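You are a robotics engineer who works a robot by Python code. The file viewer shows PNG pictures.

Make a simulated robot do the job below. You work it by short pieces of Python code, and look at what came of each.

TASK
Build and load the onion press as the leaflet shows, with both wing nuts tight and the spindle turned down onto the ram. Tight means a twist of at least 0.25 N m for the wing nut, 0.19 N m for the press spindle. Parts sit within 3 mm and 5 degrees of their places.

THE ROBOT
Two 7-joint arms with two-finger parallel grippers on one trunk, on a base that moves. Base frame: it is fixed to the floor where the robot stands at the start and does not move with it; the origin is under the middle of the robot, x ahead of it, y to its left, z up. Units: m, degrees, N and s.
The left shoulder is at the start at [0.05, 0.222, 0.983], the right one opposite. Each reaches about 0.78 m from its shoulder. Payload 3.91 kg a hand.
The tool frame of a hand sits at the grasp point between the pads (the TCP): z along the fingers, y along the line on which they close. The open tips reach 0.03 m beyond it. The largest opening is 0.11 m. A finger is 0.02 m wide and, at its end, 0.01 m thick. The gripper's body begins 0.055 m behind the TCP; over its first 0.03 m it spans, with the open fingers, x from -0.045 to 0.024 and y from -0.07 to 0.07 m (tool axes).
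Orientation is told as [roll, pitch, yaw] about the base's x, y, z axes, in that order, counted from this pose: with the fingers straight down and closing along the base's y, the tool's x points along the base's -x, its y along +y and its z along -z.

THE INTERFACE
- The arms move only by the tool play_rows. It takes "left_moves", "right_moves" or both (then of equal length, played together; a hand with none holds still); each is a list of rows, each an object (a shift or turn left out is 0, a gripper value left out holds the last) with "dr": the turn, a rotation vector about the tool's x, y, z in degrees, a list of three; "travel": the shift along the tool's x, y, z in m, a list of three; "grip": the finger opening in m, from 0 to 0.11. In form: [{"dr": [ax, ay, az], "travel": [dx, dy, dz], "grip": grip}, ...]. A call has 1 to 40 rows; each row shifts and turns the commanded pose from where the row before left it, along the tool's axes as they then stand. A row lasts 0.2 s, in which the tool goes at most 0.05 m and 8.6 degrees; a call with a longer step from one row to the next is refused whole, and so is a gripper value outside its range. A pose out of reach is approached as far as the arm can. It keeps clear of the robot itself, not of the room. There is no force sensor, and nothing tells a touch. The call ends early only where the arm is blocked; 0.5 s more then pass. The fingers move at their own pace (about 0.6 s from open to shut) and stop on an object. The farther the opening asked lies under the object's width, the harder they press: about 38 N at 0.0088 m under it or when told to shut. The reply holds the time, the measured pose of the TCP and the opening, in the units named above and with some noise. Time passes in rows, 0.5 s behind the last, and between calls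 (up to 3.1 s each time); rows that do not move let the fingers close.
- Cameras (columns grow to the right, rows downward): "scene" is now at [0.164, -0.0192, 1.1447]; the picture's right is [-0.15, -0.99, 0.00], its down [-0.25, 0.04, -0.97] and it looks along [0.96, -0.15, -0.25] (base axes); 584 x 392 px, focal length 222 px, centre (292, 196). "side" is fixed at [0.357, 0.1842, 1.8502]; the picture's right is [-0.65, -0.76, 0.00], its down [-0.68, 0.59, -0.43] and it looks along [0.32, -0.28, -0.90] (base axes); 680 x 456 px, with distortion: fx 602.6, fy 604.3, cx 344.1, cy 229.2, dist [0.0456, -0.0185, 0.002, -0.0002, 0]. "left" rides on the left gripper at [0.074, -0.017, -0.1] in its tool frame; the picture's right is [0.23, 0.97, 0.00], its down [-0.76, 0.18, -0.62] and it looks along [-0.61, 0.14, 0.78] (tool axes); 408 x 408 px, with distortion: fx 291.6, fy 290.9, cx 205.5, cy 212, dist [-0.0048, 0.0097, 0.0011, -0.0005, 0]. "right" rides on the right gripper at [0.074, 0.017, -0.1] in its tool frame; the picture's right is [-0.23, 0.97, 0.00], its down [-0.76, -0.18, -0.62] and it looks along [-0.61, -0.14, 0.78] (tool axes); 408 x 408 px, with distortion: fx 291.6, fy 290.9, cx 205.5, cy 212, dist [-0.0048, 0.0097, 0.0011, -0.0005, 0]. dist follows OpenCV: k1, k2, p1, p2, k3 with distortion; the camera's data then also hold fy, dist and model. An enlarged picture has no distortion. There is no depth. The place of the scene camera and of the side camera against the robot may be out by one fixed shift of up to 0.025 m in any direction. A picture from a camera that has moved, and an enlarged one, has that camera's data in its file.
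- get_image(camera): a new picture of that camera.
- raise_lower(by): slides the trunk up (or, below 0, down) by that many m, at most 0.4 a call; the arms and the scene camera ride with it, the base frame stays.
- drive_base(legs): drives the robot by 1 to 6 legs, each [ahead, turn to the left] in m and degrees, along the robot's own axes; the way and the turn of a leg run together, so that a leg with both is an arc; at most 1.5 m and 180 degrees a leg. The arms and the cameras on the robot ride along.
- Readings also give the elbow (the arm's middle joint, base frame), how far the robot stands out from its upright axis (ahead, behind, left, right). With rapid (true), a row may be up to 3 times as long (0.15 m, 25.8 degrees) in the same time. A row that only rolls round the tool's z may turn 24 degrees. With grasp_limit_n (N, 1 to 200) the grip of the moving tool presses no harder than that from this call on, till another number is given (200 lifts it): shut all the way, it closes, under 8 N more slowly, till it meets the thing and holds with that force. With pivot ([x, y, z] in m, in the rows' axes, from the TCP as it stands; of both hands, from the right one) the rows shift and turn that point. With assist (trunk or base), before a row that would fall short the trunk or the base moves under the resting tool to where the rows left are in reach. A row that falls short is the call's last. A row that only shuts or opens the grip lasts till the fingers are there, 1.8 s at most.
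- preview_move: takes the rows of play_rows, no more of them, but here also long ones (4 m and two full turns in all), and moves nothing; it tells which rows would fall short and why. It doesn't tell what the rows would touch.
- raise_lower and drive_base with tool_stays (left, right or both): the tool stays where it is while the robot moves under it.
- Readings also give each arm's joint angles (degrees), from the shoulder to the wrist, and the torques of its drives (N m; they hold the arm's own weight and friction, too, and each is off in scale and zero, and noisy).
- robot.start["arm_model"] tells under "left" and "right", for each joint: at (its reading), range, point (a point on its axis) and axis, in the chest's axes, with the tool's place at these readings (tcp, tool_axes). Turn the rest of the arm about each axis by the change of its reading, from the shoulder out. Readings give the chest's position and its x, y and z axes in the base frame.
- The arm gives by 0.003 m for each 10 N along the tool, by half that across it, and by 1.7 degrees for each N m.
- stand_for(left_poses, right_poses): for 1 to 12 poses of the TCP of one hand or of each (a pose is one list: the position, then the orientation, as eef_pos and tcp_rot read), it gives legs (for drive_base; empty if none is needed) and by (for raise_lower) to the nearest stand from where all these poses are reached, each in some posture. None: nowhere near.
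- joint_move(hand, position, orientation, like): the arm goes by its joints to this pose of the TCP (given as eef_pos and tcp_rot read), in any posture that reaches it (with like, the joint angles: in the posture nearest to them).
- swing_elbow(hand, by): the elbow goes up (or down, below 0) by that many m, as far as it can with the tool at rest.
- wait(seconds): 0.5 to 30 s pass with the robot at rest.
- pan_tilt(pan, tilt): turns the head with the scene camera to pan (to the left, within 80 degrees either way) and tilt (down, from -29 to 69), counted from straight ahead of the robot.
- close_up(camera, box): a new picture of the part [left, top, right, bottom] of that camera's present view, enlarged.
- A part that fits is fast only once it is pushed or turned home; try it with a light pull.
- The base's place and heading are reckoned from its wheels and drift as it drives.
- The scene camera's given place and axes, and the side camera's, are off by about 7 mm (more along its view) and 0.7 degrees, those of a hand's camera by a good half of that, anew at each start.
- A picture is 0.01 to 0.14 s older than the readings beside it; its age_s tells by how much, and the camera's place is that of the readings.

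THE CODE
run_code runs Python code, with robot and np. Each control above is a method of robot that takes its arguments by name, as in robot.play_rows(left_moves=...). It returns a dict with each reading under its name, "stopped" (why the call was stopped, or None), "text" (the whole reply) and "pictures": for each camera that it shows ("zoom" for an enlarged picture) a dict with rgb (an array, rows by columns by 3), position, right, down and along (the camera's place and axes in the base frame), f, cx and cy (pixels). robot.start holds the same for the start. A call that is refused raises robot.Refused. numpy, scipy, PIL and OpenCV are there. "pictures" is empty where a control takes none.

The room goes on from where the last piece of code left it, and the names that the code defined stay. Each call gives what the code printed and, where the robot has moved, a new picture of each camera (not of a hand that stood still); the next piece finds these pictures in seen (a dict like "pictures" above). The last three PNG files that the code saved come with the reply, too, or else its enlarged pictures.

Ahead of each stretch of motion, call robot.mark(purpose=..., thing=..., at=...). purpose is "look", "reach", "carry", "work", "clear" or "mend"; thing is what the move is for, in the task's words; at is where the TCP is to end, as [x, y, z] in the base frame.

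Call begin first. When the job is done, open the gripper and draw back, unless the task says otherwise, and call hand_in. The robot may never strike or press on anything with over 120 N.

Request:
begin()

```text
The code runs in /workdir/runs/start0.
time_s: 0.0
left_eef_pos: [0.3525, 0.195, 1.172]
left_tcp_rot: [0.0, -0.1, 0.2]
left_opening: 0.1101
left_joint angles: [157.6, 30.9, -117.5, 76.4, 142.0, -115.2, 43.1]
left_joint torques: [7.43, -2.22, 3.17, -3.76, 0.04, -0.02, 0.0]
left_elbow: [0.1583, 0.3628, 1.2281]
right_eef_pos: [0.3196, -0.1176, 1.2033]
right_tcp_rot: [0.0, 0.0, 0.2]
right_opening: 0.1101
right_joint angles: [162.4, 18.6, -118.1, 70.1, -26.9, 115.2, -131.5]
right_joint torques: [6.66, 0.14, 2.48, -4.1, -0.03, 0.04, -0.02]
right_elbow: [0.145, -0.2985, 1.2557]
trunk travel left (down, up): [-0.225, 0.257]
robot x, y, heading: [0.0027, 0.0028, 0.0]
stands out: [0.401, 0.293, 0.434, 0.375]
chest position: [0.0001, -0.0002, 0.9817]
chest axes: [[1.0, 0.0, 0.0], [0.0, 1.0, 0.0], [0.0, 0.0, 1.0]]
head pan, tilt: [-8.8, 14.6]
at 0 s; pictures: scene, right, left, side
```

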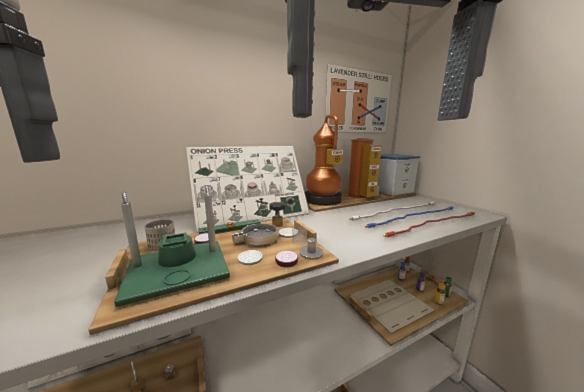

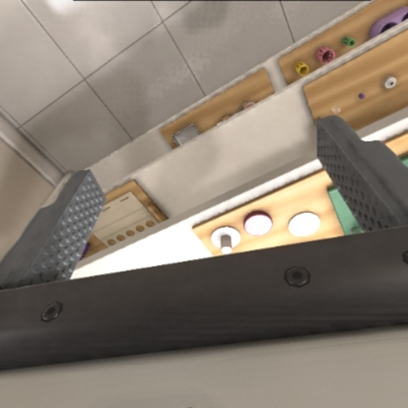

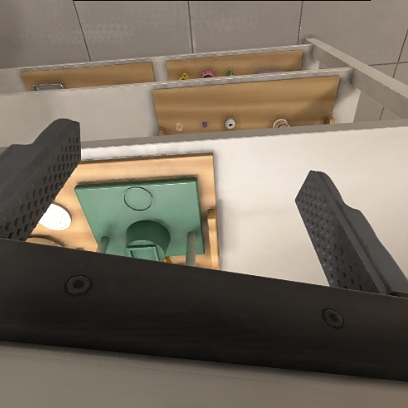

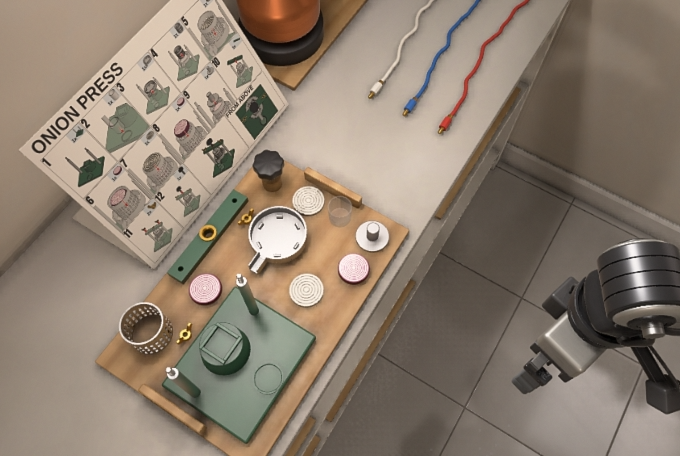

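```python
from PIL import Image
import os
print(robot.start.keys())
r=robot.close_up(camera="scene", box=[180,140,310,230])
print(r['text'])
print(r['pictures'].keys(), r['pictures']['zoom']['rgb'].shape)
r2=robot.close_up(camera="side", box=[10,0,300,280])
print(r2['text'])
print(robot.start['arm_model'])
```

```text
dict_keys(['stopped', 'text', 'time_s', 'left_eef_pos', 'left_tcp_rot', 'left_opening', 'left_joint angles', 'left_joint torques', 'left_elbow', 'right_eef_pos', 'right_tcp_rot', 'right_opening', 'right_joint angles', 'right_joint torques', 'right_elbow', 'trunk travel left (down, up)', 'robot x, y, heading', 'stands out', 'chest position', 'chest axes', 'head pan, tilt', 'pictures', 'arm_model'])
4.35 times; it has an f, cx and cy of its own
dict_keys(['zoom']) (392, 584, 3)
1.64 times; it has an f, cx and cy of its own
{'left': {'at': [157.62, 30.93, -117.54, 76.38, 142.0, -115.17, 43.14], 'range': [[-66.0, 170.0], [-23.0, 147.0], [-147.0, 147.0], [2.0, 144.0], [-164.0, 164.0], [-115.0, 115.0], [-172.0, 172.0]], 'point': [[0.05, 0.1578, 0.0], [0.05, 0.2222, 0.0], [0.0792, 0.2681, 0.0708], [0.1592, 0.36, 0.241], [0.2236, 0.3166, 0.2944], [0.3531, 0.1955, 0.3777], [0.3531, 0.1955, 0.3227]], 'axis': [[0.0, -1.0, 0.0], [-0.9247, 0.0, 0.3807], [-0.3266, -0.514, -0.7932], [0.7295, 0.3966, -0.5573], [-0.661, 0.6182, -0.4253], [-0.6831, -0.7303, 0.0001], [0.0001, 0.0001, 1.0]], 'slides': [False, False, False, False, False, False, False], 'tcp': [0.3531, 0.1955, 0.1877], 'tool_axes': [[-1.0, -0.0009, 0.0001], [-0.0009, 1.0, -0.0001], [-0.0001, -0.0001, -1.0]]}, 'right': {'at': [162.41, 18.59, -118.14, 70.12, -26.93, 115.16, -131.49], 'range': [[-66.0, 170.0], [-23.0, 147.0], [-147.0, 147.0], [2.0, 144.0], [-164.0, 164.0], [-115.0, 115.0], [-172.0, 172.0]], 'point':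 [[0.05, -0.1578, 0.0], [0.05, -0.2222, 0.0], [0.0756, -0.2507, 0.0807], [0.146, -0.3004, 0.2714], [0.203, -0.2497, 0.3267], [0.3205, -0.117, 0.41], [0.3205, -0.117, 0.355]], 'axis': [[0.0, -1.0, 0.0], [0.9532, 0.0, -0.3023], [0.2865, -0.3189, 0.9035], [-0.7951, 0.447, 0.4099], [0.6001, 0.6776, 0.4252], [-0.7486, 0.663, 0.0], [0.0, 0.0, -1.0]], 'slides': [False, False, False, False, False, False, False], 'tcp': [0.3205, -0.117, 0.22], 'tool_axes': [[-1.0, 0.0007, 0.0], [0.0007, 1.0, 0.0], [0.0, 0.0, -1.0]]}}
at 0 s; pictures: 002_zoom.png, 003_zoom.png
```

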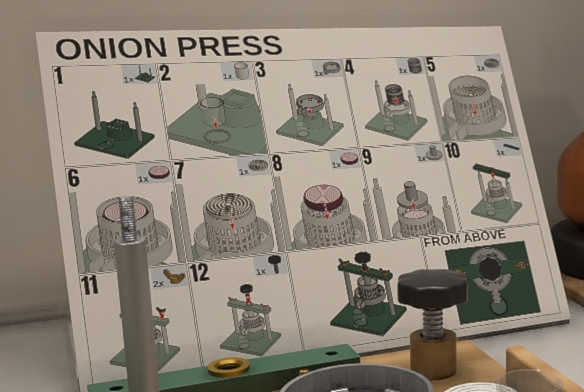

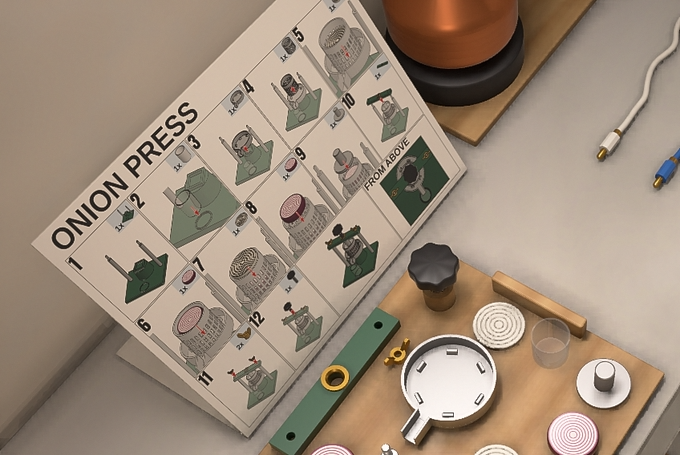

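```python
import cv2
def zoom(cam, box):
    r=robot.close_up(camera=cam, box=list(box))
    return r['pictures']['zoom']
def save(a,name,scale=1):
    im=Image.fromarray(np.asarray(a).astype(np.uint8))
    if scale!=1: im=im.resize((int(im.width*scale),int(im.height*scale)),Image.LANCZOS)
    im.save(name)
z=zoom("scene",[185,150,282,215]); print({k:v for k,v in z.items() if k!='rgb'})
save(z['rgb'],'a.png',2)
z=zoom("scene",[215,150,312,215])
save(z['rgb'],'b.png',2)
z=zoom("scene",[200,175,297,240])
save(z['rgb'],'c.png',2)
print({k:v for k,v in robot.start['pictures']['side'].items() if k!='rgb'})
```

```text
{'position': array([ 0.164 , -0.0192,  1.1447]), 'right': array([-0.1533, -0.9882,  0.    ]), 'down': array([-0.2488,  0.0386, -0.9678]), 'along': array([ 0.9564, -0.1483, -0.2517]), 'f': 1334.5, 'cx': 644.2, 'cy': 277.3, 'age_s': 0.129}
{'position': array([0.357 , 0.1842, 1.8502]), 'right': array([-0.6548, -0.7558,  0.    ]), 'down': array([-0.6833,  0.592 , -0.4274]), 'along': array([ 0.323 , -0.2799, -0.9041]), 'f': 602.6, 'cx': 344.1, 'cy': 229.2, 'fy': 604.3, 'dist': array([ 0.0456, -0.0185,  0.002 , -0.0002,  0.    ]), 'model': 'radial', 'age_s': 0.121}
at 0 s; pictures: a.png, b.png, c.png
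```

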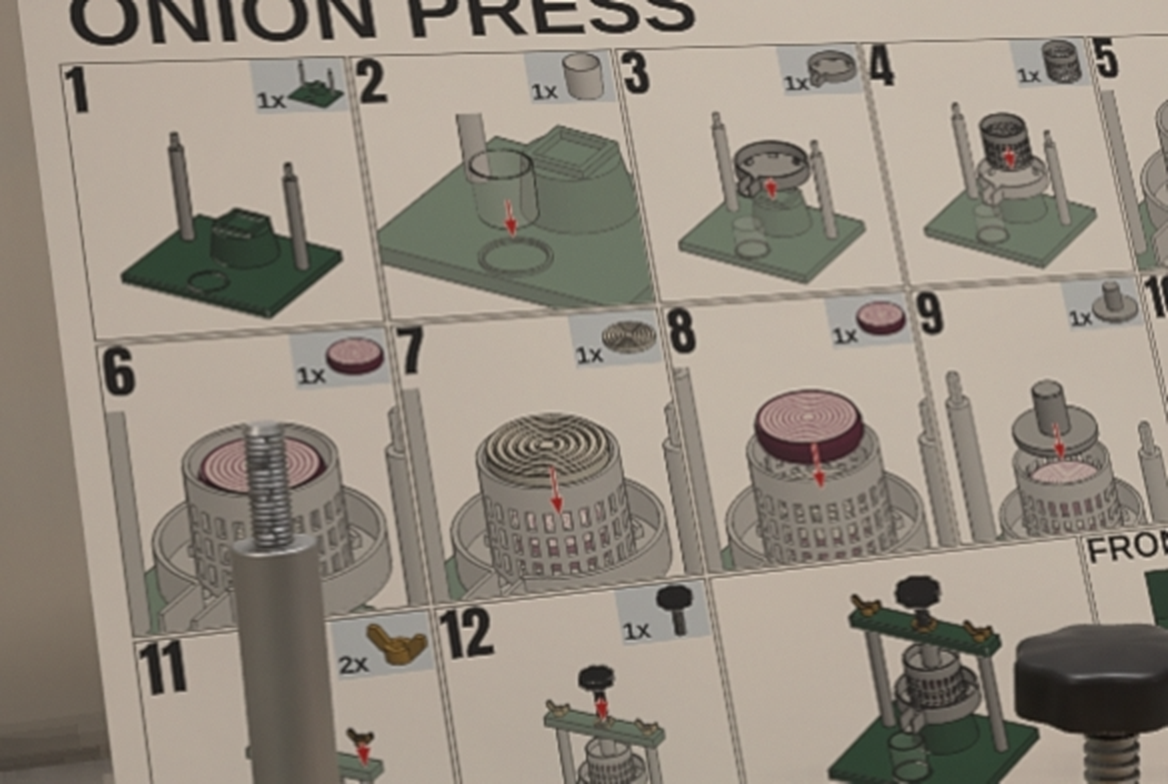

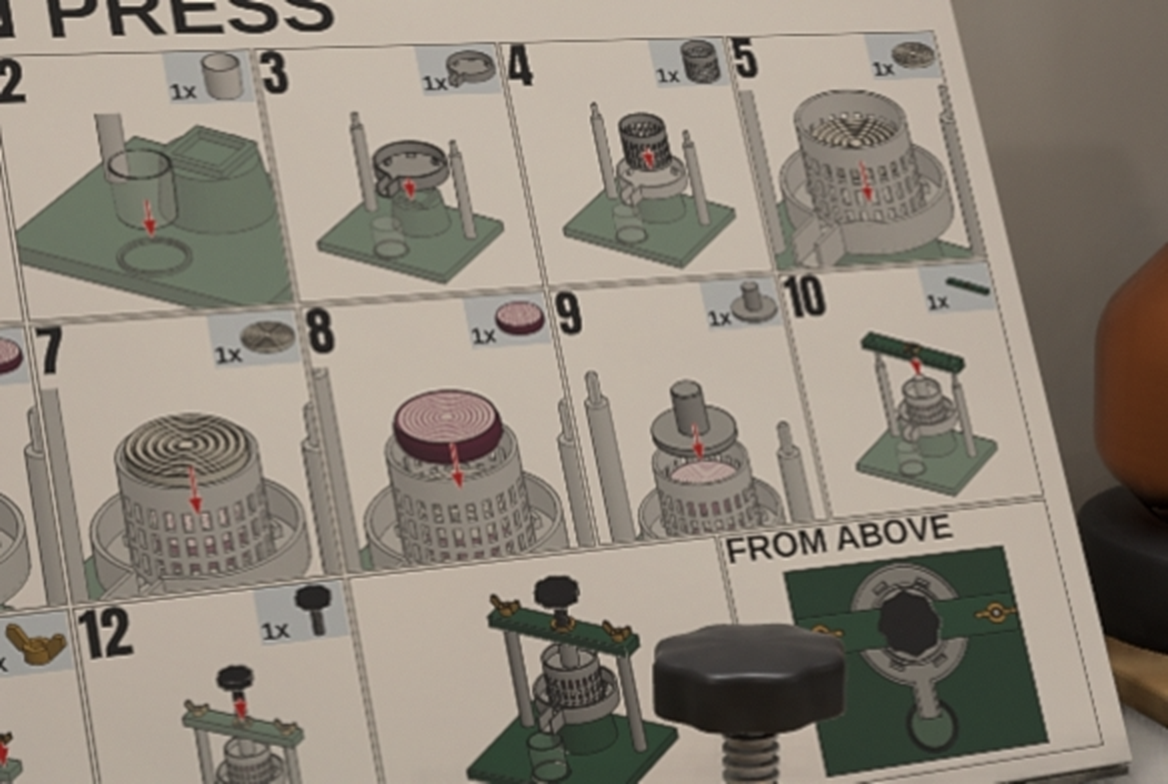

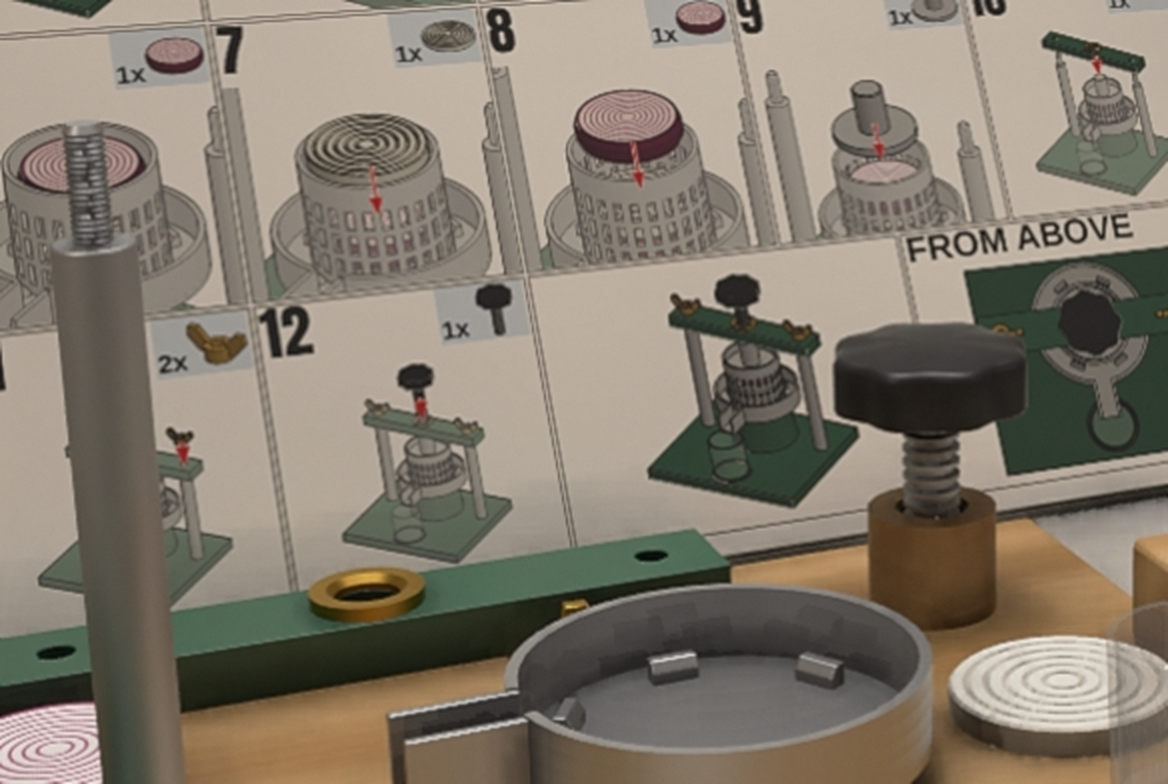

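```python
Z={}
Z['s1']=zoom("side",[90,230,330,456]); save(Z['s1']['rgb'],'a.png',1.7)
Z['s2']=zoom("side",[220,140,420,320]); save(Z['s2']['rgb'],'b.png',1.7)
Z['c1']=zoom("scene",[85,180,345,340]); save(Z['c1']['rgb'],'c.png',2)
```

```text
at 0 s; pictures: a.png, b.png, c.png
```

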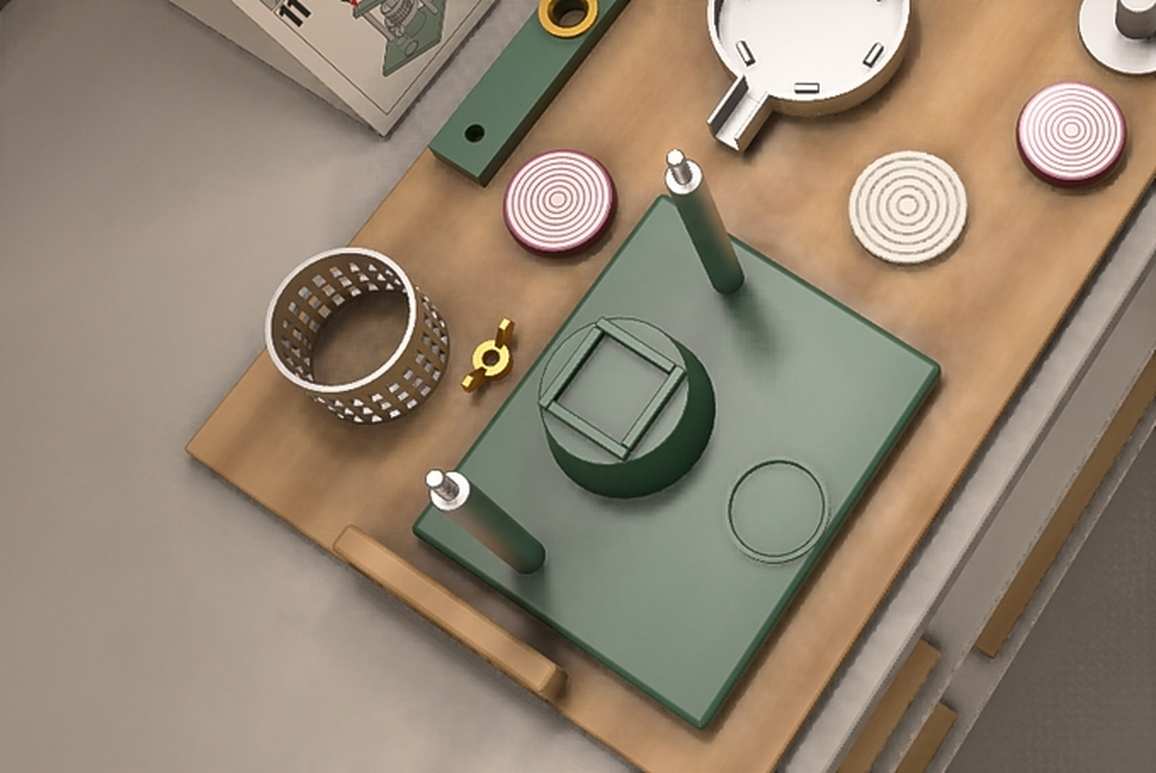

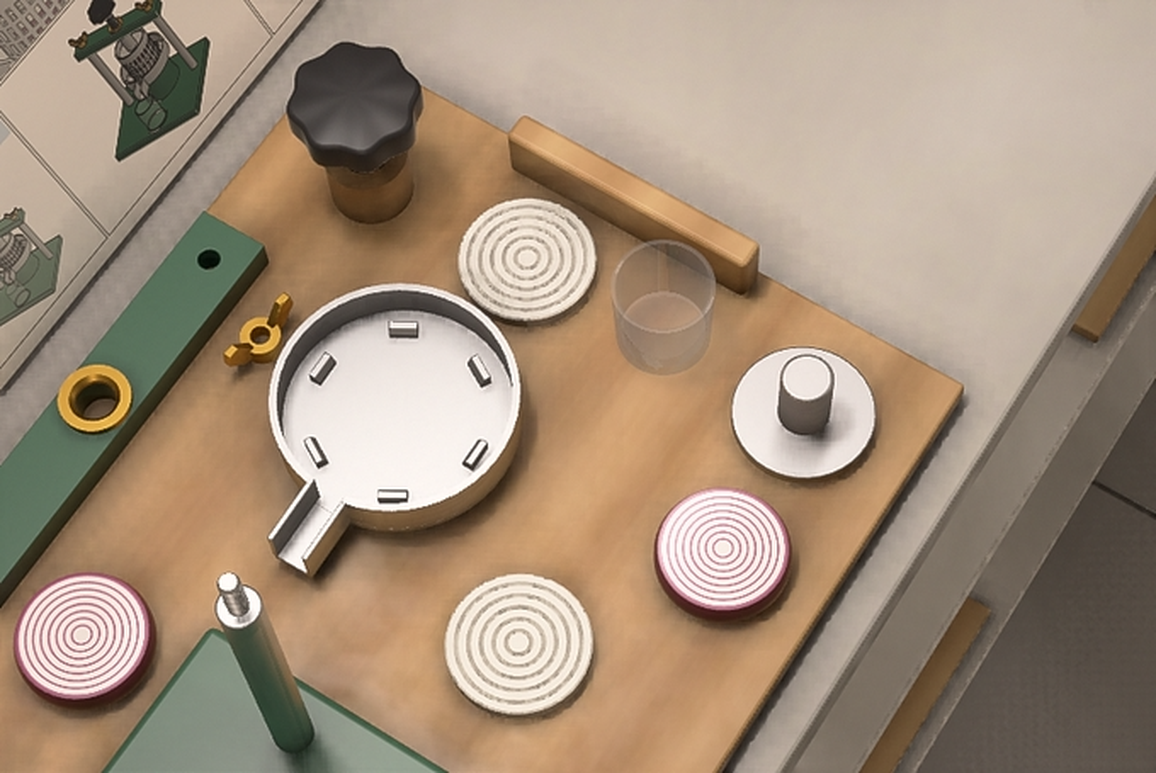

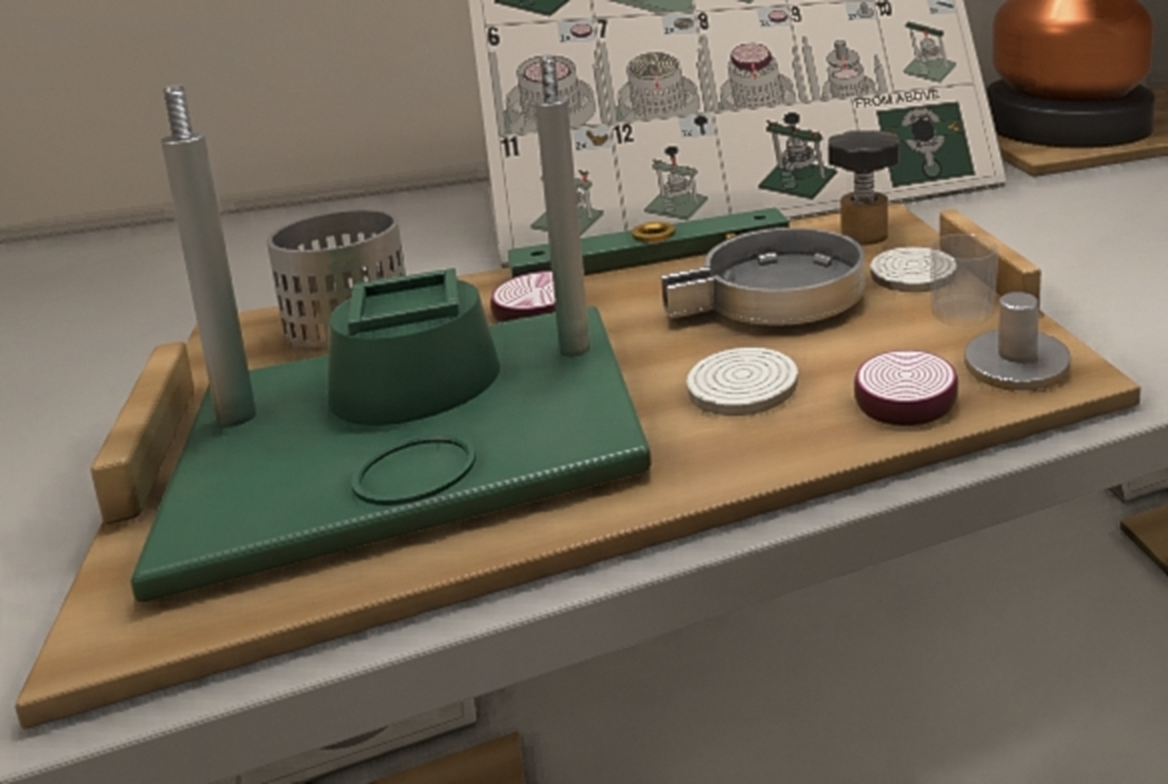

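```python
from scipy.spatial.transform import Rotation as Rot
from scipy.optimize import least_squares
import copy, pickle
np.set_printoptions(precision=4,suppress=True,linewidth=160)
def camR(p):
    R=np.array([p['right'],p['down'],p['along']],float)
    u,s,vt=np.linalg.svd(R); return u@vt
def proj(p,X):
    X=np.atleast_2d(np.array(X,float)); c=(X-p['position'])@camR(p).T
    x=c[:,0]/c[:,2]; y=c[:,1]/c[:,2]
    if 'dist' in p and p['dist'] is not None:
        k1,k2,p1,p2,k3=p['dist']; r2=x*x+y*y; f=1+k1*r2+k2*r2*r2+k3*r2**3
        x,y=x*f+2*p1*x*y+p2*(r2+2*x*x), y*f+p1*(r2+2*y*y)+2*p2*x*y
    return np.c_[p['f']*x+p['cx'],p.get('fy',p['f'])*y+p['cy']]
def ray(p,uv):
    uv=np.atleast_2d(np.array(uv,float))
    x=(uv[:,0]-p['cx'])/p['f']; y=(uv[:,1]-p['cy'])/p.get('fy',p['f'])
    if 'dist' in p and p['dist'] is not None:
        n=cv2.undistortPoints(np.c_[x,y].reshape(-1,1,2),np.eye(3),np.array(p['dist'])).reshape(-1,2); x,y=n[:,0],n[:,1]
    d=np.c_[x,y,np.ones_like(x)]@camR(p); return d/np.linalg.norm(d,axis=1)[:,None]
def onz(p,uv,z):
    d=ray(p,uv); t=(z-p['position'][2])/d[:,2]; return (p['position']+d*t[:,None]).squeeze()
def tri(obs):
    A=np.zeros((3,3)); b=np.zeros(3); L=[]
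    for p,uv in obs:
        d=ray(p,uv)[0]; M=np.eye(3)-np.outer(d,d); A+=M; b+=M@p['position']; L.append((M,p['position']))
    X=np.linalg.solve(A,b); return X,[round(float(np.linalg.norm(M@(X-o))),4) for M,o in L]
for k in Z: print(k,{a:b for a,b in Z[k].items() if a in('f','cx','cy')},Z[k]['rgb'].shape)
def s(uv,k): return (np.array(uv,float)+0.5)/k-0.5
pts={'postL_top':(('s1',(437,478)),(175,89)),
'postR_top':(('s1',(676,157)),(548,58)),
'ring':(('s1',(778,509)),(414,468)),
'onionA':(('s1',(558,199)),(533,290)),
'matA':(('s1',(907,205)),(743,374)),
'onionB':(('s1',(1071,129)),(905,373)),
'matB':(('s2',(527,257)),(914,264)),
'ramtop':(('s2',(806,378)),(1018,299)),
'knob':(('s2',(355,95)),(864,136)),
'barholeR':(('s2',(209,259)),(763,217)),
'barholeL':(('s1',(474,133)),(535,254)),
'barmid':(('s2',(94,398)),(654,230)),
'baseFL':(('s1',(704,722)),(137,580)),
'baseFR':(('s1',(939,367)),(646,449)),
'trayFR':(('s2',(963,385)),(1139,389)),
}
for n,((k,uv),uv2) in pts.items():
    print(n,*tri([(Z[k],s(uv,1.7)),(Z['c1'],s(uv2,2))]))
Z['l0']=zoom("left",[20,140,230,280]); save(Z['l0']['rgb'],'a.png',2.5)
Z['r0']=zoom("right",[180,160,380,280]); save(Z['r0']['rgb'],'b.png',2.5)
```

```text
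s1 {'f': 1226.6, 'cx': 610.8, 'cy': -1.2} (455, 680, 3)
s2 {'f': 1531.0, 'cx': 400.9, 'cy': 225.8} (455, 680, 3)
c1 {'f': 497.9, 'cx': 465.0, 'cy': 52.2} (392, 584, 3)
postL_top [0.6427 0.2459 1.04  ] [0.0018, 0.0018]
postR_top [0.6895 0.0964 1.0397] [0.0018, 0.0018]
ring [0.5853 0.1471 0.8761] [0.0022, 0.0022]
onionA [0.7775 0.1372 0.8733] [0.0035, 0.0035]
matA [0.6654 0.0054 0.865 ] [0.0018, 0.0018]
onionB [ 0.6406 -0.0812  0.872 ] [0.002, 0.002]
matB [ 0.7977 -0.1079  0.8651] [0.0021, 0.0021]
ramtop [ 0.6665 -0.1487  0.8977] [0.0017, 0.0017]
knob [ 0.8692 -0.0808  0.9379] [0.002, 0.002]
barholeR [ 0.8815 -0.0036  0.8738] [0.0012, 0.0012]
barholeL [0.8334 0.1484 0.8748] [0.0031, 0.0031]
barmid [0.8577 0.0725 0.8777] [0.0021, 0.0021]
baseFL [0.5328 0.23   0.872 ] [0.0028, 0.0028]
baseFR [0.5893 0.0474 0.8727] [0.002, 0.002]
trayFR [ 0.635  -0.2115  0.8539] [0.0023, 0.0023]
at 0 s; pictures: a.png, b.png
```

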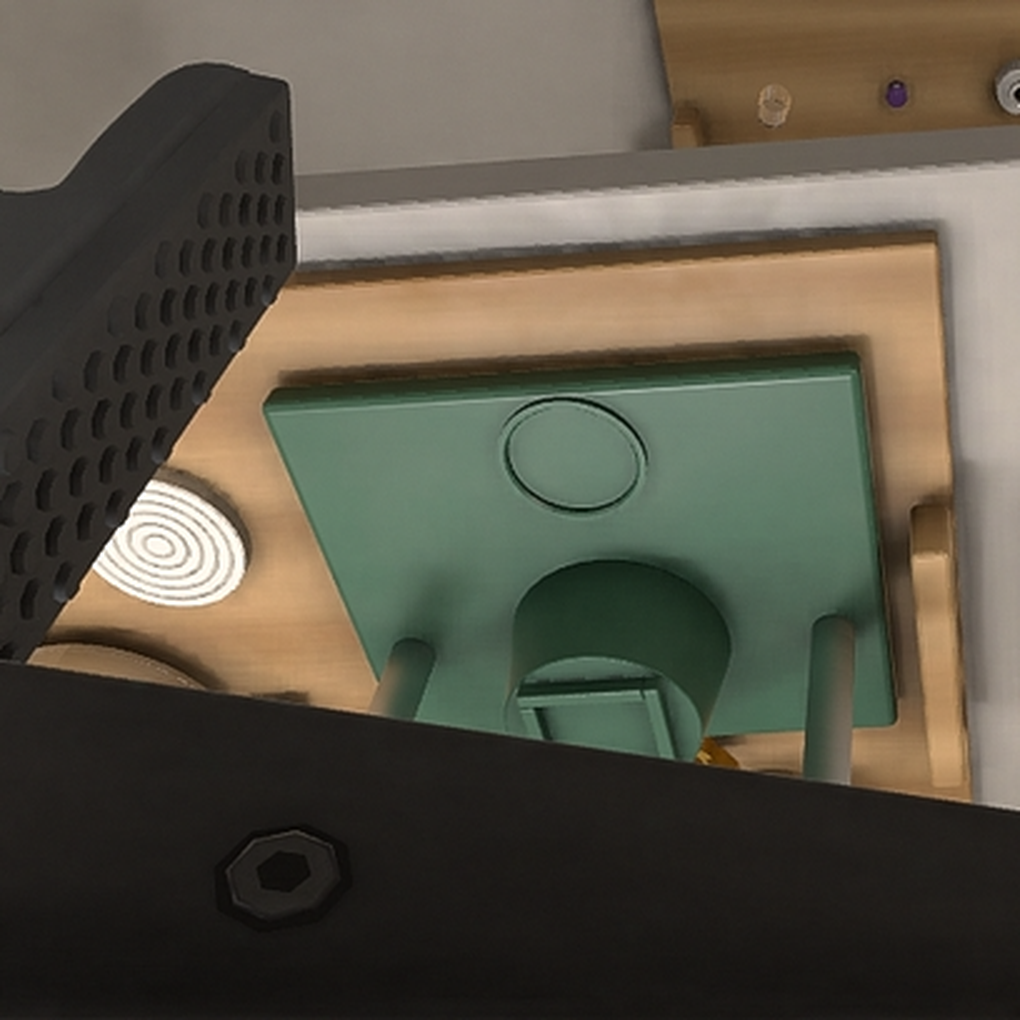

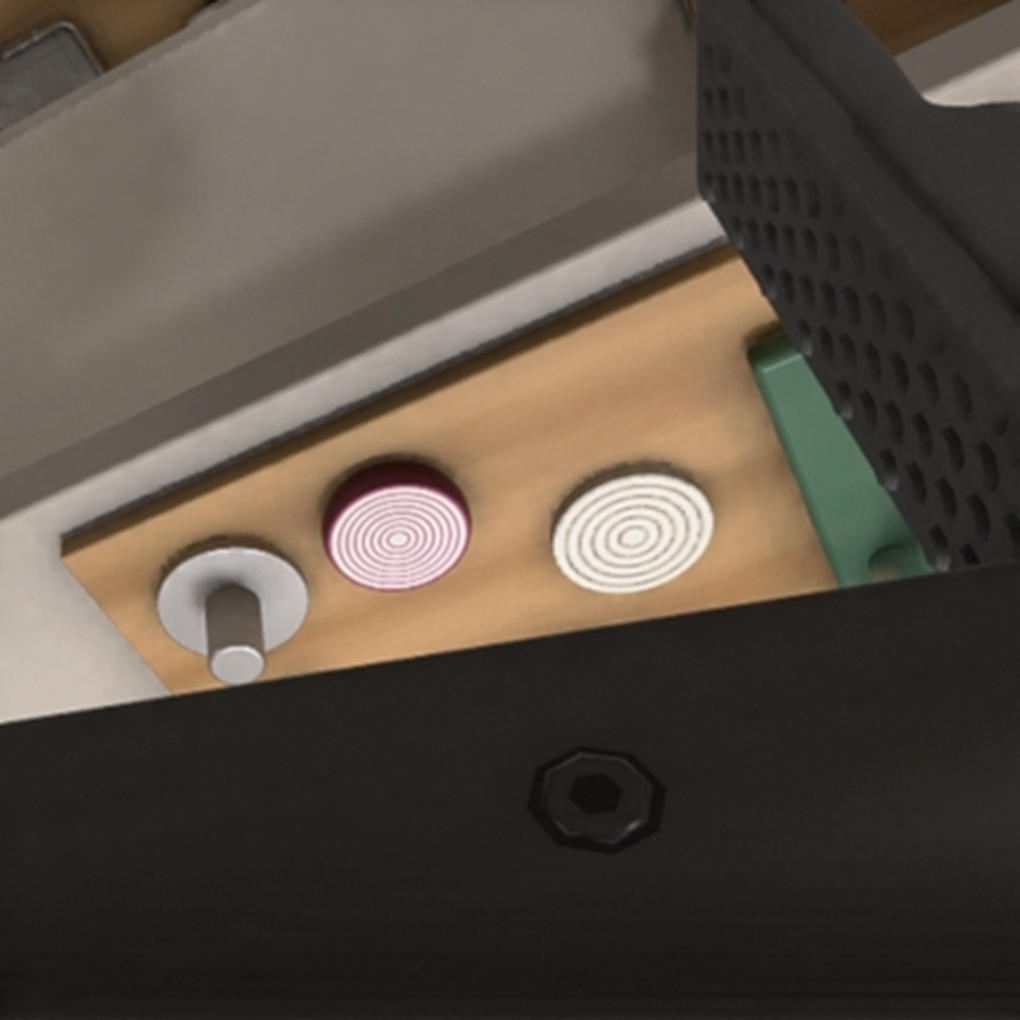

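```python
SIZE={'scene':(584,392),'side':(680,456),'left':(408,408),'right':(408,408)}
def big(cam, box, k=6.0):
    W,H=SIZE[cam]; w,h=W/k,H/k
    l,t,r,b=box
    nx=max(1,int(np.ceil((r-l-w*0.08)/(w*0.85)))); ny=max(1,int(np.ceil((b-t-h*0.08)/(h*0.85))))
    xs=np.linspace(l,r-w,nx) if nx>1 else [(l+r-w)/2]
    ys=np.linspace(t,b-h,ny) if ny>1 else [(t+b-h)/2]
    tiles=[]
    for y in ys:
        for x in xs:
            x=min(max(x,0),W-w); y_=min(max(y,0),H-h)
            tiles.append(zoom(cam,[round(x,2),round(y_,2),round(x+w,2),round(y_+h,2)]))
    f=float(np.median([t['f'] for t in tiles]))
    x0=min((-t['cx'])*f/t['f'] for t in tiles); y0=min((-t['cy'])*f/t['f'] for t in tiles)
    x1=max((t['rgb'].shape[1]-t['cx'])*f/t['f'] for t in tiles); y1=max((t['rgb'].shape[0]-t['cy'])*f/t['f'] for t in tiles)
    Wb,Hb=int(x1-x0),int(y1-y0); acc=np.zeros((Hb,Wb,3),np.float32); wt=np.zeros((Hb,Wb),np.float32)
    for t in tiles:
        sc=f/t['f']; M=np.array([[sc,0,-t['cx']*sc-x0],[0,sc,-t['cy']*sc-y0]])
        hh,ww=t['rgb'].shape[:2]
        m=np.minimum.outer(np.minimum(np.arange(hh)+1,hh-np.arange(hh)),np.minimum(np.arange(ww)+1,ww-np.arange(ww))).astype(np.float32)
        m=np.minimum(m,30)
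        mw=cv2.warpAffine(m,M,(Wb,Hb)); acc+=cv2.warpAffine(t['rgb'].astype(np.float32),M,(Wb,Hb),flags=cv2.INTER_CUBIC,borderMode=cv2.BORDER_REPLICATE)*mw[...,None]; wt+=mw
    p={k_:np.mean([t[k_] for t in tiles],axis=0) for k_ in('position','right','down','along')}
    p.update(f=f,cx=-x0,cy=-y0,rgb=np.clip(acc/np.maximum(wt,1e-3)[...,None],0,255).astype(np.uint8),cam=cam)
    return p
import time
t0=time.time()
B={}
B['side0']=big('side',[90,135,420,456]); print(time.time()-t0,B['side0']['rgb'].shape,B['side0']['f'])
B['scene0']=big('scene',[85,180,345,340]); print(time.time()-t0,B['scene0']['rgb'].shape)
save(B['side0']['rgb'],'a.png'); save(B['scene0']['rgb'],'b.png')
```

```text
20.025392770767212 (1916, 1976, 3) 3623.8
26.196986198425293 (959, 1559, 3)
at 0 s; pictures: a.png, b.png
```

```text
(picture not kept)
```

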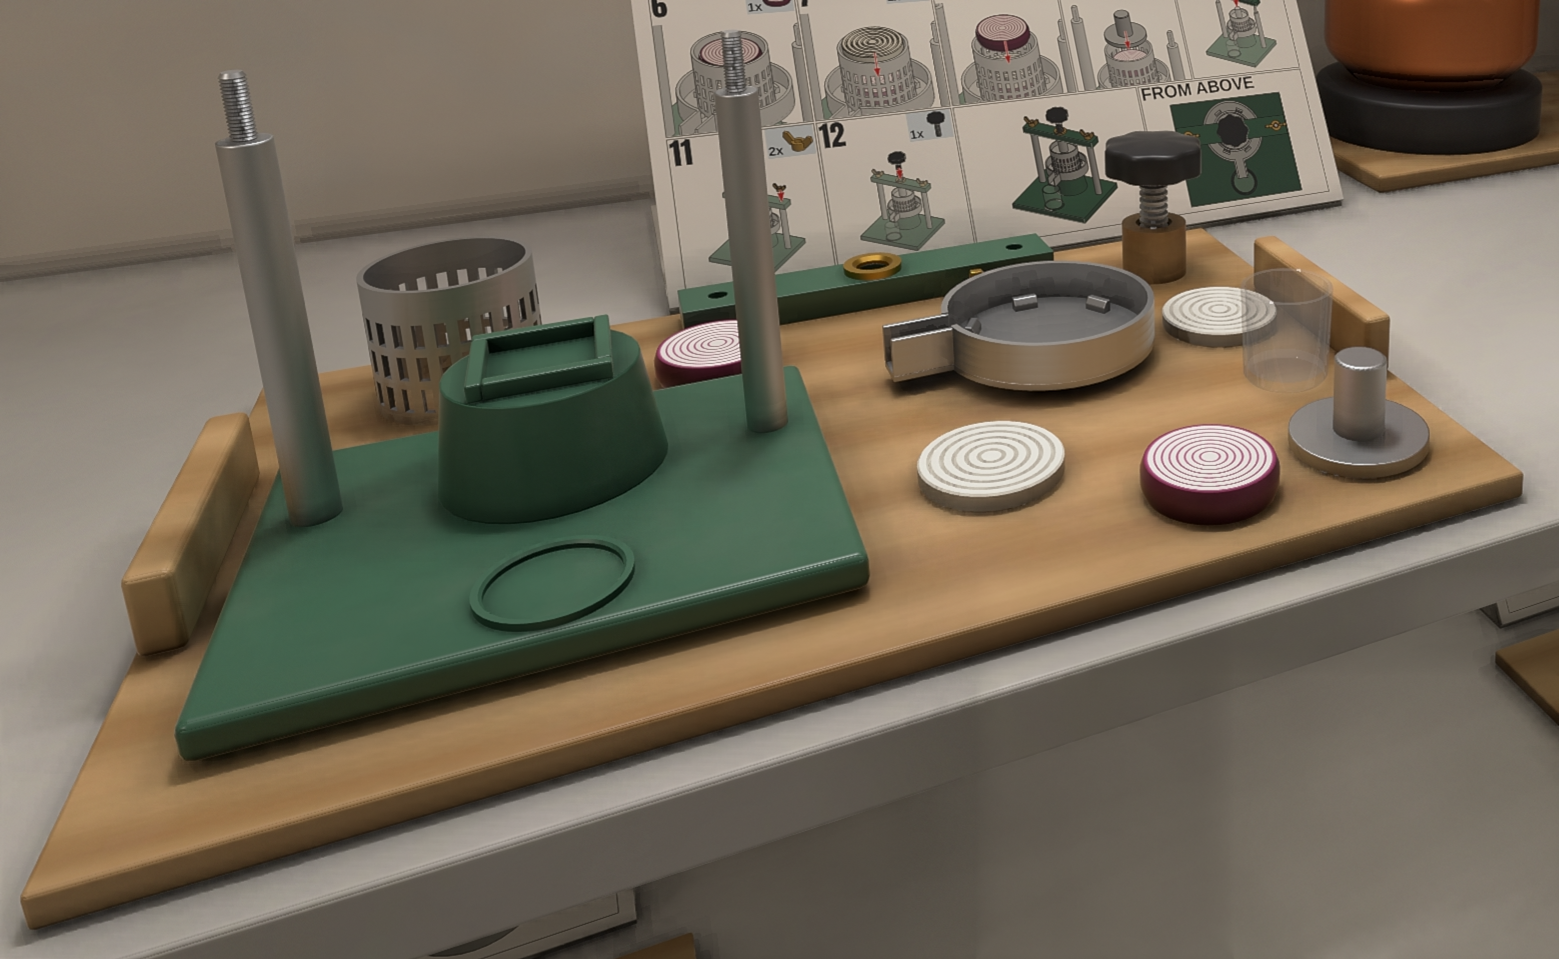

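```python
B['left0']=big('left',[30,145,225,275]); B['right0']=big('right',[185,165,365,262])
st0={k:v for k,v in robot.start.items() if k not in('pictures','arm_model','text')}
print(st0)
for k in('left0','right0'): print({a:b for a,b in B[k].items() if a!='rgb'},B[k]['rgb'].shape)
save(B['left0']['rgb'],'a.png'); save(B['right0']['rgb'],'b.png')
B['sceneF']=big('scene',[0,0,584,170],k=3); save(B['sceneF']['rgb'],'c.png')
```

```text
{'stopped': None, 'time_s': 0.0, 'left_eef_pos': [0.3525, 0.195, 1.172], 'left_tcp_rot': [0.0, -0.1, 0.2], 'left_opening': 0.1101, 'left_joint angles': [157.6, 30.9, -117.5, 76.4, 142.0, -115.2, 43.1], 'left_joint torques': [7.43, -2.22, 3.17, -3.76, 0.04, -0.02, 0.0], 'left_elbow': [0.1583, 0.3628, 1.2281], 'right_eef_pos': [0.3196, -0.1176, 1.2033], 'right_tcp_rot': [0.0, 0.0, 0.2], 'right_opening': 0.1101, 'right_joint angles': [162.4, 18.6, -118.1, 70.1, -26.9, 115.2, -131.5], 'right_joint torques': [6.66, 0.14, 2.48, -4.1, -0.03, 0.04, -0.02], 'right_elbow': [0.145, -0.2985, 1.2557], 'trunk travel left (down, up)': [-0.225, 0.257], 'robot x, y, heading': [0.0027, 0.0028, 0.0], 'stands out': [0.401, 0.293, 0.434, 0.375], 'chest position': [0.0001, -0.0002, 0.9817], 'chest axes': [[1.0, 0.0, 0.0], [0.0, 1.0, 0.0], [0.0, 0.0, 1.0]], 'head pan, tilt': [-8.8, 14.6]}
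{'position': array([0.2789, 0.1771, 1.2713]), 'right': array([-0.2267,  0.9739, -0.0003]), 'down': array([0.7619, 0.1775, 0.6229]), 'along': array([ 0.6068,  0.141 , -0.7822]), 'f': 1743.55, 'cx': 1050.1324103299855, 'cy': 402.1421779053085, 'cam': 'left'} (779, 1167, 3)
{'position': array([ 0.2473, -0.0998,  1.3041]), 'right': array([0.2278, 0.9737, 0.0005]), 'down': array([ 0.7616, -0.1785,  0.623 ]), 'along': array([ 0.6067, -0.1414, -0.7822]), 'f': 1744.6, 'cx': 123.2, 'cy': 282.6402180774749, 'cam': 'right'} (582, 1079, 3)
at 0 s; pictures: a.png, b.png, c.png
```

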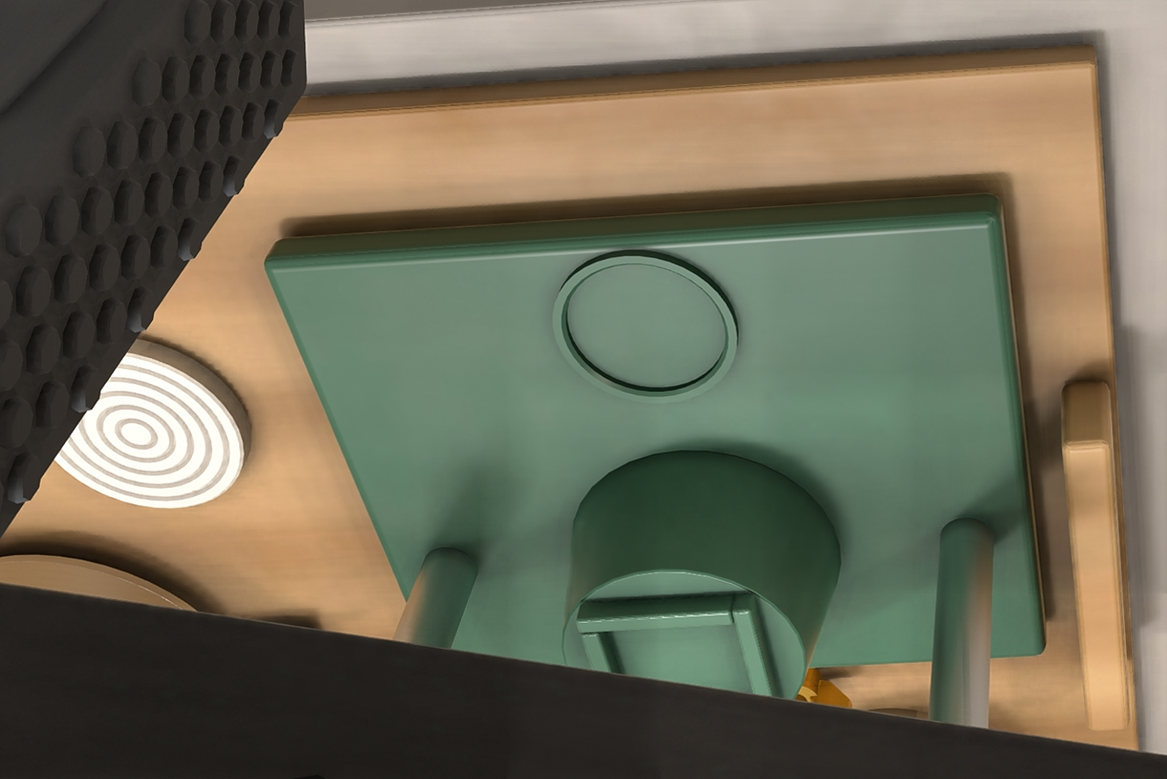

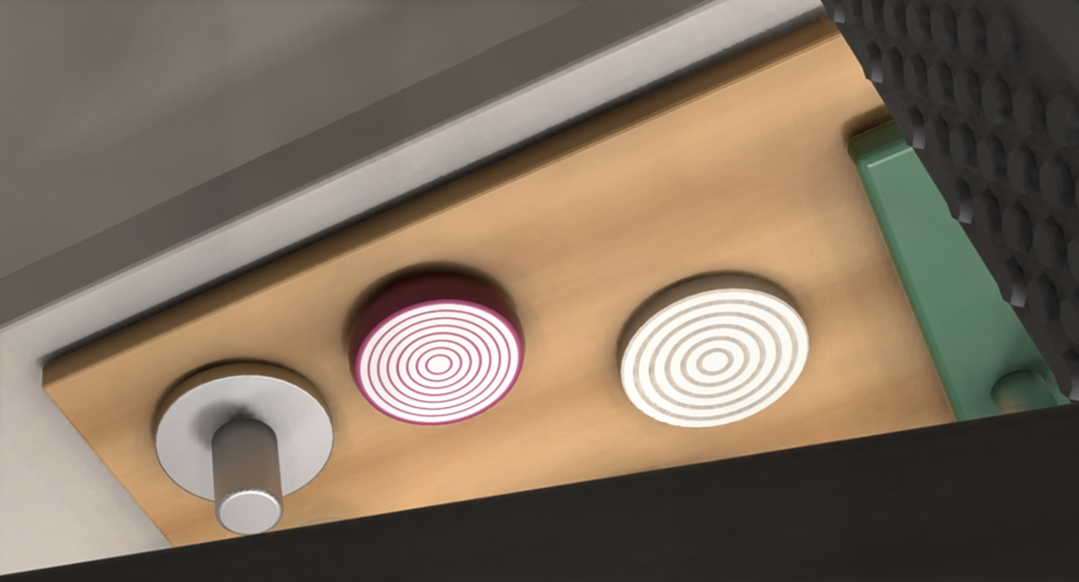

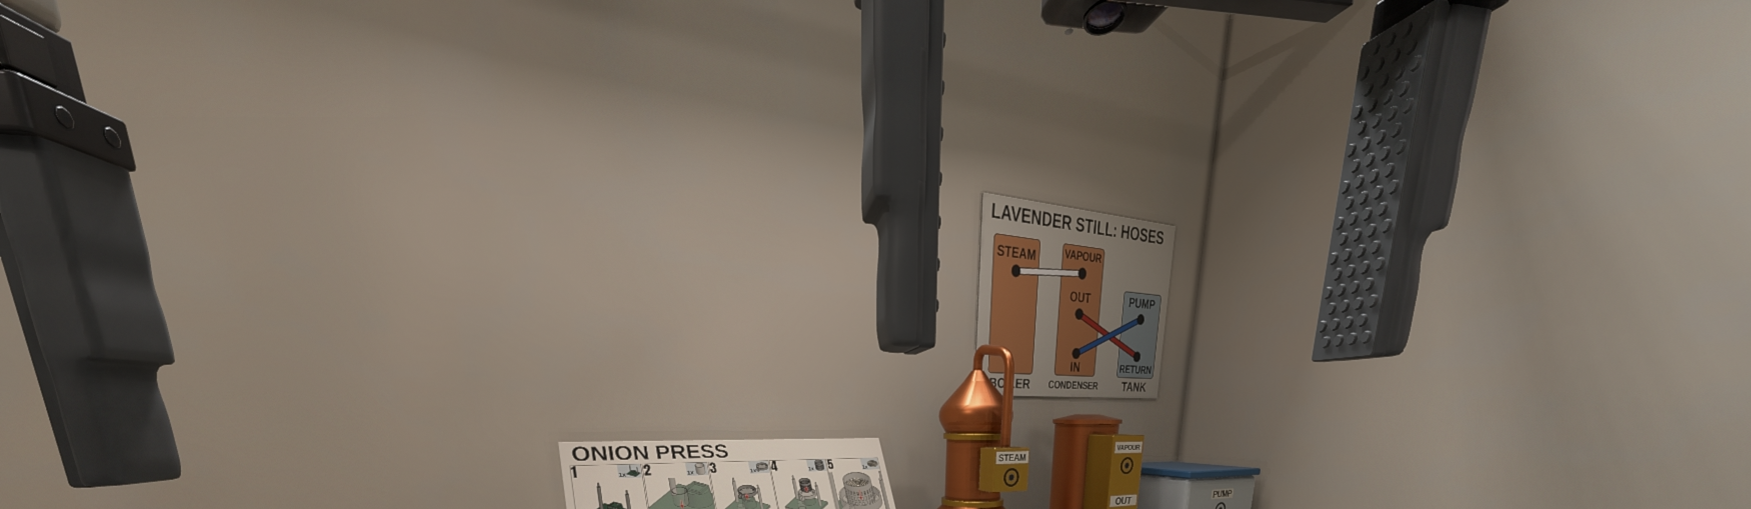

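```python
def corr(p,dt,dr):
    q=dict(p); R=camR(p)@Rot.from_rotvec(dr).as_matrix().T
    q['position']=np.array(p['position'])+dt; q['right'],q['down'],q['along']=R; return q
ks=1976/1960
def S(u,v): return ((u+.5)*ks-.5,(v+.5)*ks-.5)
O={'matA':{'side0':S(1282,918),'scene0':(992,456),'left0':(136,432),'right0':(714,362)},
'onionB':{'side0':S(1564,788),'scene0':(1210,457),'right0':(440,363)},
'onionA':{'side0':S(678,907),'scene0':(717,342)},
'matB':{'side0':S(1294,386),'scene0':(1220,308)},
'ramtop':{'side0':S(1680,551),'scene0':(1361,357),'right0':(249,511)},
'postL':{'side0':S(465,1389),'scene0':(232,75)},
'postR':{'side0':S(880,836),'scene0':(731,35)},
'holeR':{'side0':S(853,388),'scene0':(1014,247)},
'holeL':{'side0':S(535,793),'scene0':(717,295)},
'bush':{'side0':S(696,579),'scene0':(872,263)},
'ring':{'side0':S(1056,1441),'scene0':(553,581),'left0':(646,326)},
'trayFR':{'side0':S(1895,566),'scene0':(1522,476),'right0':(43,385)},
'trayFL':{'scene0':(24,900),'left0':(1095,63)},
'baseFR':{'side0':S(1332,1200),'scene0':(862,555),'left0':(270,268),'right0':(866,165)},
'baseFL':{'side0':S(924,1810),'scene0':(183,730),'left0':(992,222)},
}
names=list(O); cams=['side0','scene0','left0','right0']
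X0=np.array([tri([(B[c],uv) for c,uv in O[n].items()])[0] for n in names])
def unpack(x):
    sh=x[:3]; C={}
    for i,c in enumerate(cams):
        dt=x[3+6*i:6+6*i]+(sh if i<2 else 0); C[c]=corr(B[c],dt,x[6+6*i:9+6*i])
    return C,dict(zip(names,x[27:].reshape(-1,3)))
def res(x):
    C,X=unpack(x); r=[x[:3]/0.012]
    for i in range(4):
        r+= [x[3+6*i:6+6*i]/(0.005 if i<2 else 0.0025), x[6+6*i:9+6*i]/np.radians(0.45 if i<2 else 0.25)]
    for n in names:
        for c,uv in O[n].items(): r.append((proj(C[c],X[n])[0]-uv)/(3 if 'base' in n or 'tray' in n else 1.2))
    for a,b in[('matA','matB'),('onionA','onionB'),('postL','postR'),('holeL','holeR'),('trayFR','trayFL'),('baseFR','baseFL')]: r.append([(X[a][2]-X[b][2])/0.0003])
    return np.concatenate(r)
sol=least_squares(res,np.r_[np.zeros(27),X0.ravel()],x_scale=1e-3)
C0,X=unpack(sol.x); print(sol.cost,sol.x[:3]); print(sol.x[3:27].reshape(4,6))
for n in names: print(n,X[n],[np.round(proj(C0[c],X[n])[0]-uv,1) for c,uv in O[n].items()])
print(np.linalg.norm(X['postL']-X['postR']),np.linalg.norm(X['holeL']-X['holeR']))
d=X['postL']-X['postR']; print(np.degrees(np.arctan2(-d[0],d[1])))
d=X['trayFL']-X['trayFR']; print(np.degrees(np.arctan2(-d[0],d[1])))
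```

```text
8.607804697998041 [-0.0084 -0.0077  0.0119]
[[-0.0011 -0.0022 -0.0022  0.0013  0.0049  0.002 ]
 [-0.0003  0.0009  0.0043 -0.0035  0.0019 -0.0027]
 [ 0.0003  0.0021 -0.0009  0.0037  0.0006 -0.0002]
 [ 0.0001 -0.0017  0.0004 -0.0039 -0.0004  0.0004]]
matA [ 0.6478 -0.0026  0.8842] [array([-0. , -0.3]), array([-0.3, -0.5]), array([-0.1, -0.2]), array([ 0.1, -0.4])]
onionB [ 0.6232 -0.0882  0.8903] [array([-0.1,  0.4]), array([-0.1, -0.5]), array([-0.4,  0.2])]
onionA [0.7607 0.1267 0.8903] [array([-0. , -0.2]), array([-0.2,  0.5])]
matB [ 0.7785 -0.1142  0.8842] [array([-0. , -0.1]), array([-0.1,  0.4])]
ramtop [ 0.6496 -0.1555  0.9155] [array([0. , 0.4]), array([0.3, 0.6]), array([0.1, 0.8])]
postL [0.6282 0.2365 1.0552] [array([ 0. , -0.3]), array([-0.3,  0.5])]
postR [0.6736 0.088  1.0552] [array([-0. ,  0.1]), array([ 0.1, -0.5])]
holeR [ 0.8621 -0.01    0.8917] [array([ 0.1, -0. ]), array([-0.2, -0.2])]
holeL [0.8154 0.138  0.8917] [array([-0.1,  0.1]), array([0.2, 0.2])]
bush [0.8388 0.0638 0.8957] [array([-0.1,  0.2]), array([ 0.4, -0.1])]
ring [0.5701 0.1377 0.8939] [array([0.5, 0.3]), array([0.5, 0.3]), array([0.4, 0.8])]
trayFR [ 0.6171 -0.2162  0.8743] [array([-0.2, -1.3]), array([ 0.7, -0.7]), array([ 0.9, -2. ])]
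trayFL [0.4777 0.2381 0.8742] [array([-0.8,  0.3]), array([-1.1,  0.6])]
baseFR [0.5745 0.0399 0.8907] [array([-2. , -3.1]), array([-1.,  1.]), array([ 0.4, -3.1]), array([-0.5, -0.6])]
baseFL [0.5188 0.2207 0.8906] [array([-0. ,  1.4]), array([-0.4, -3.9]), array([-0.7, -1.6])]
0.15525104093933953 0.15517012966913699
17.00000437733069
17.055661916560506
at 0 s; pictures: none, as the robot has not moved
```

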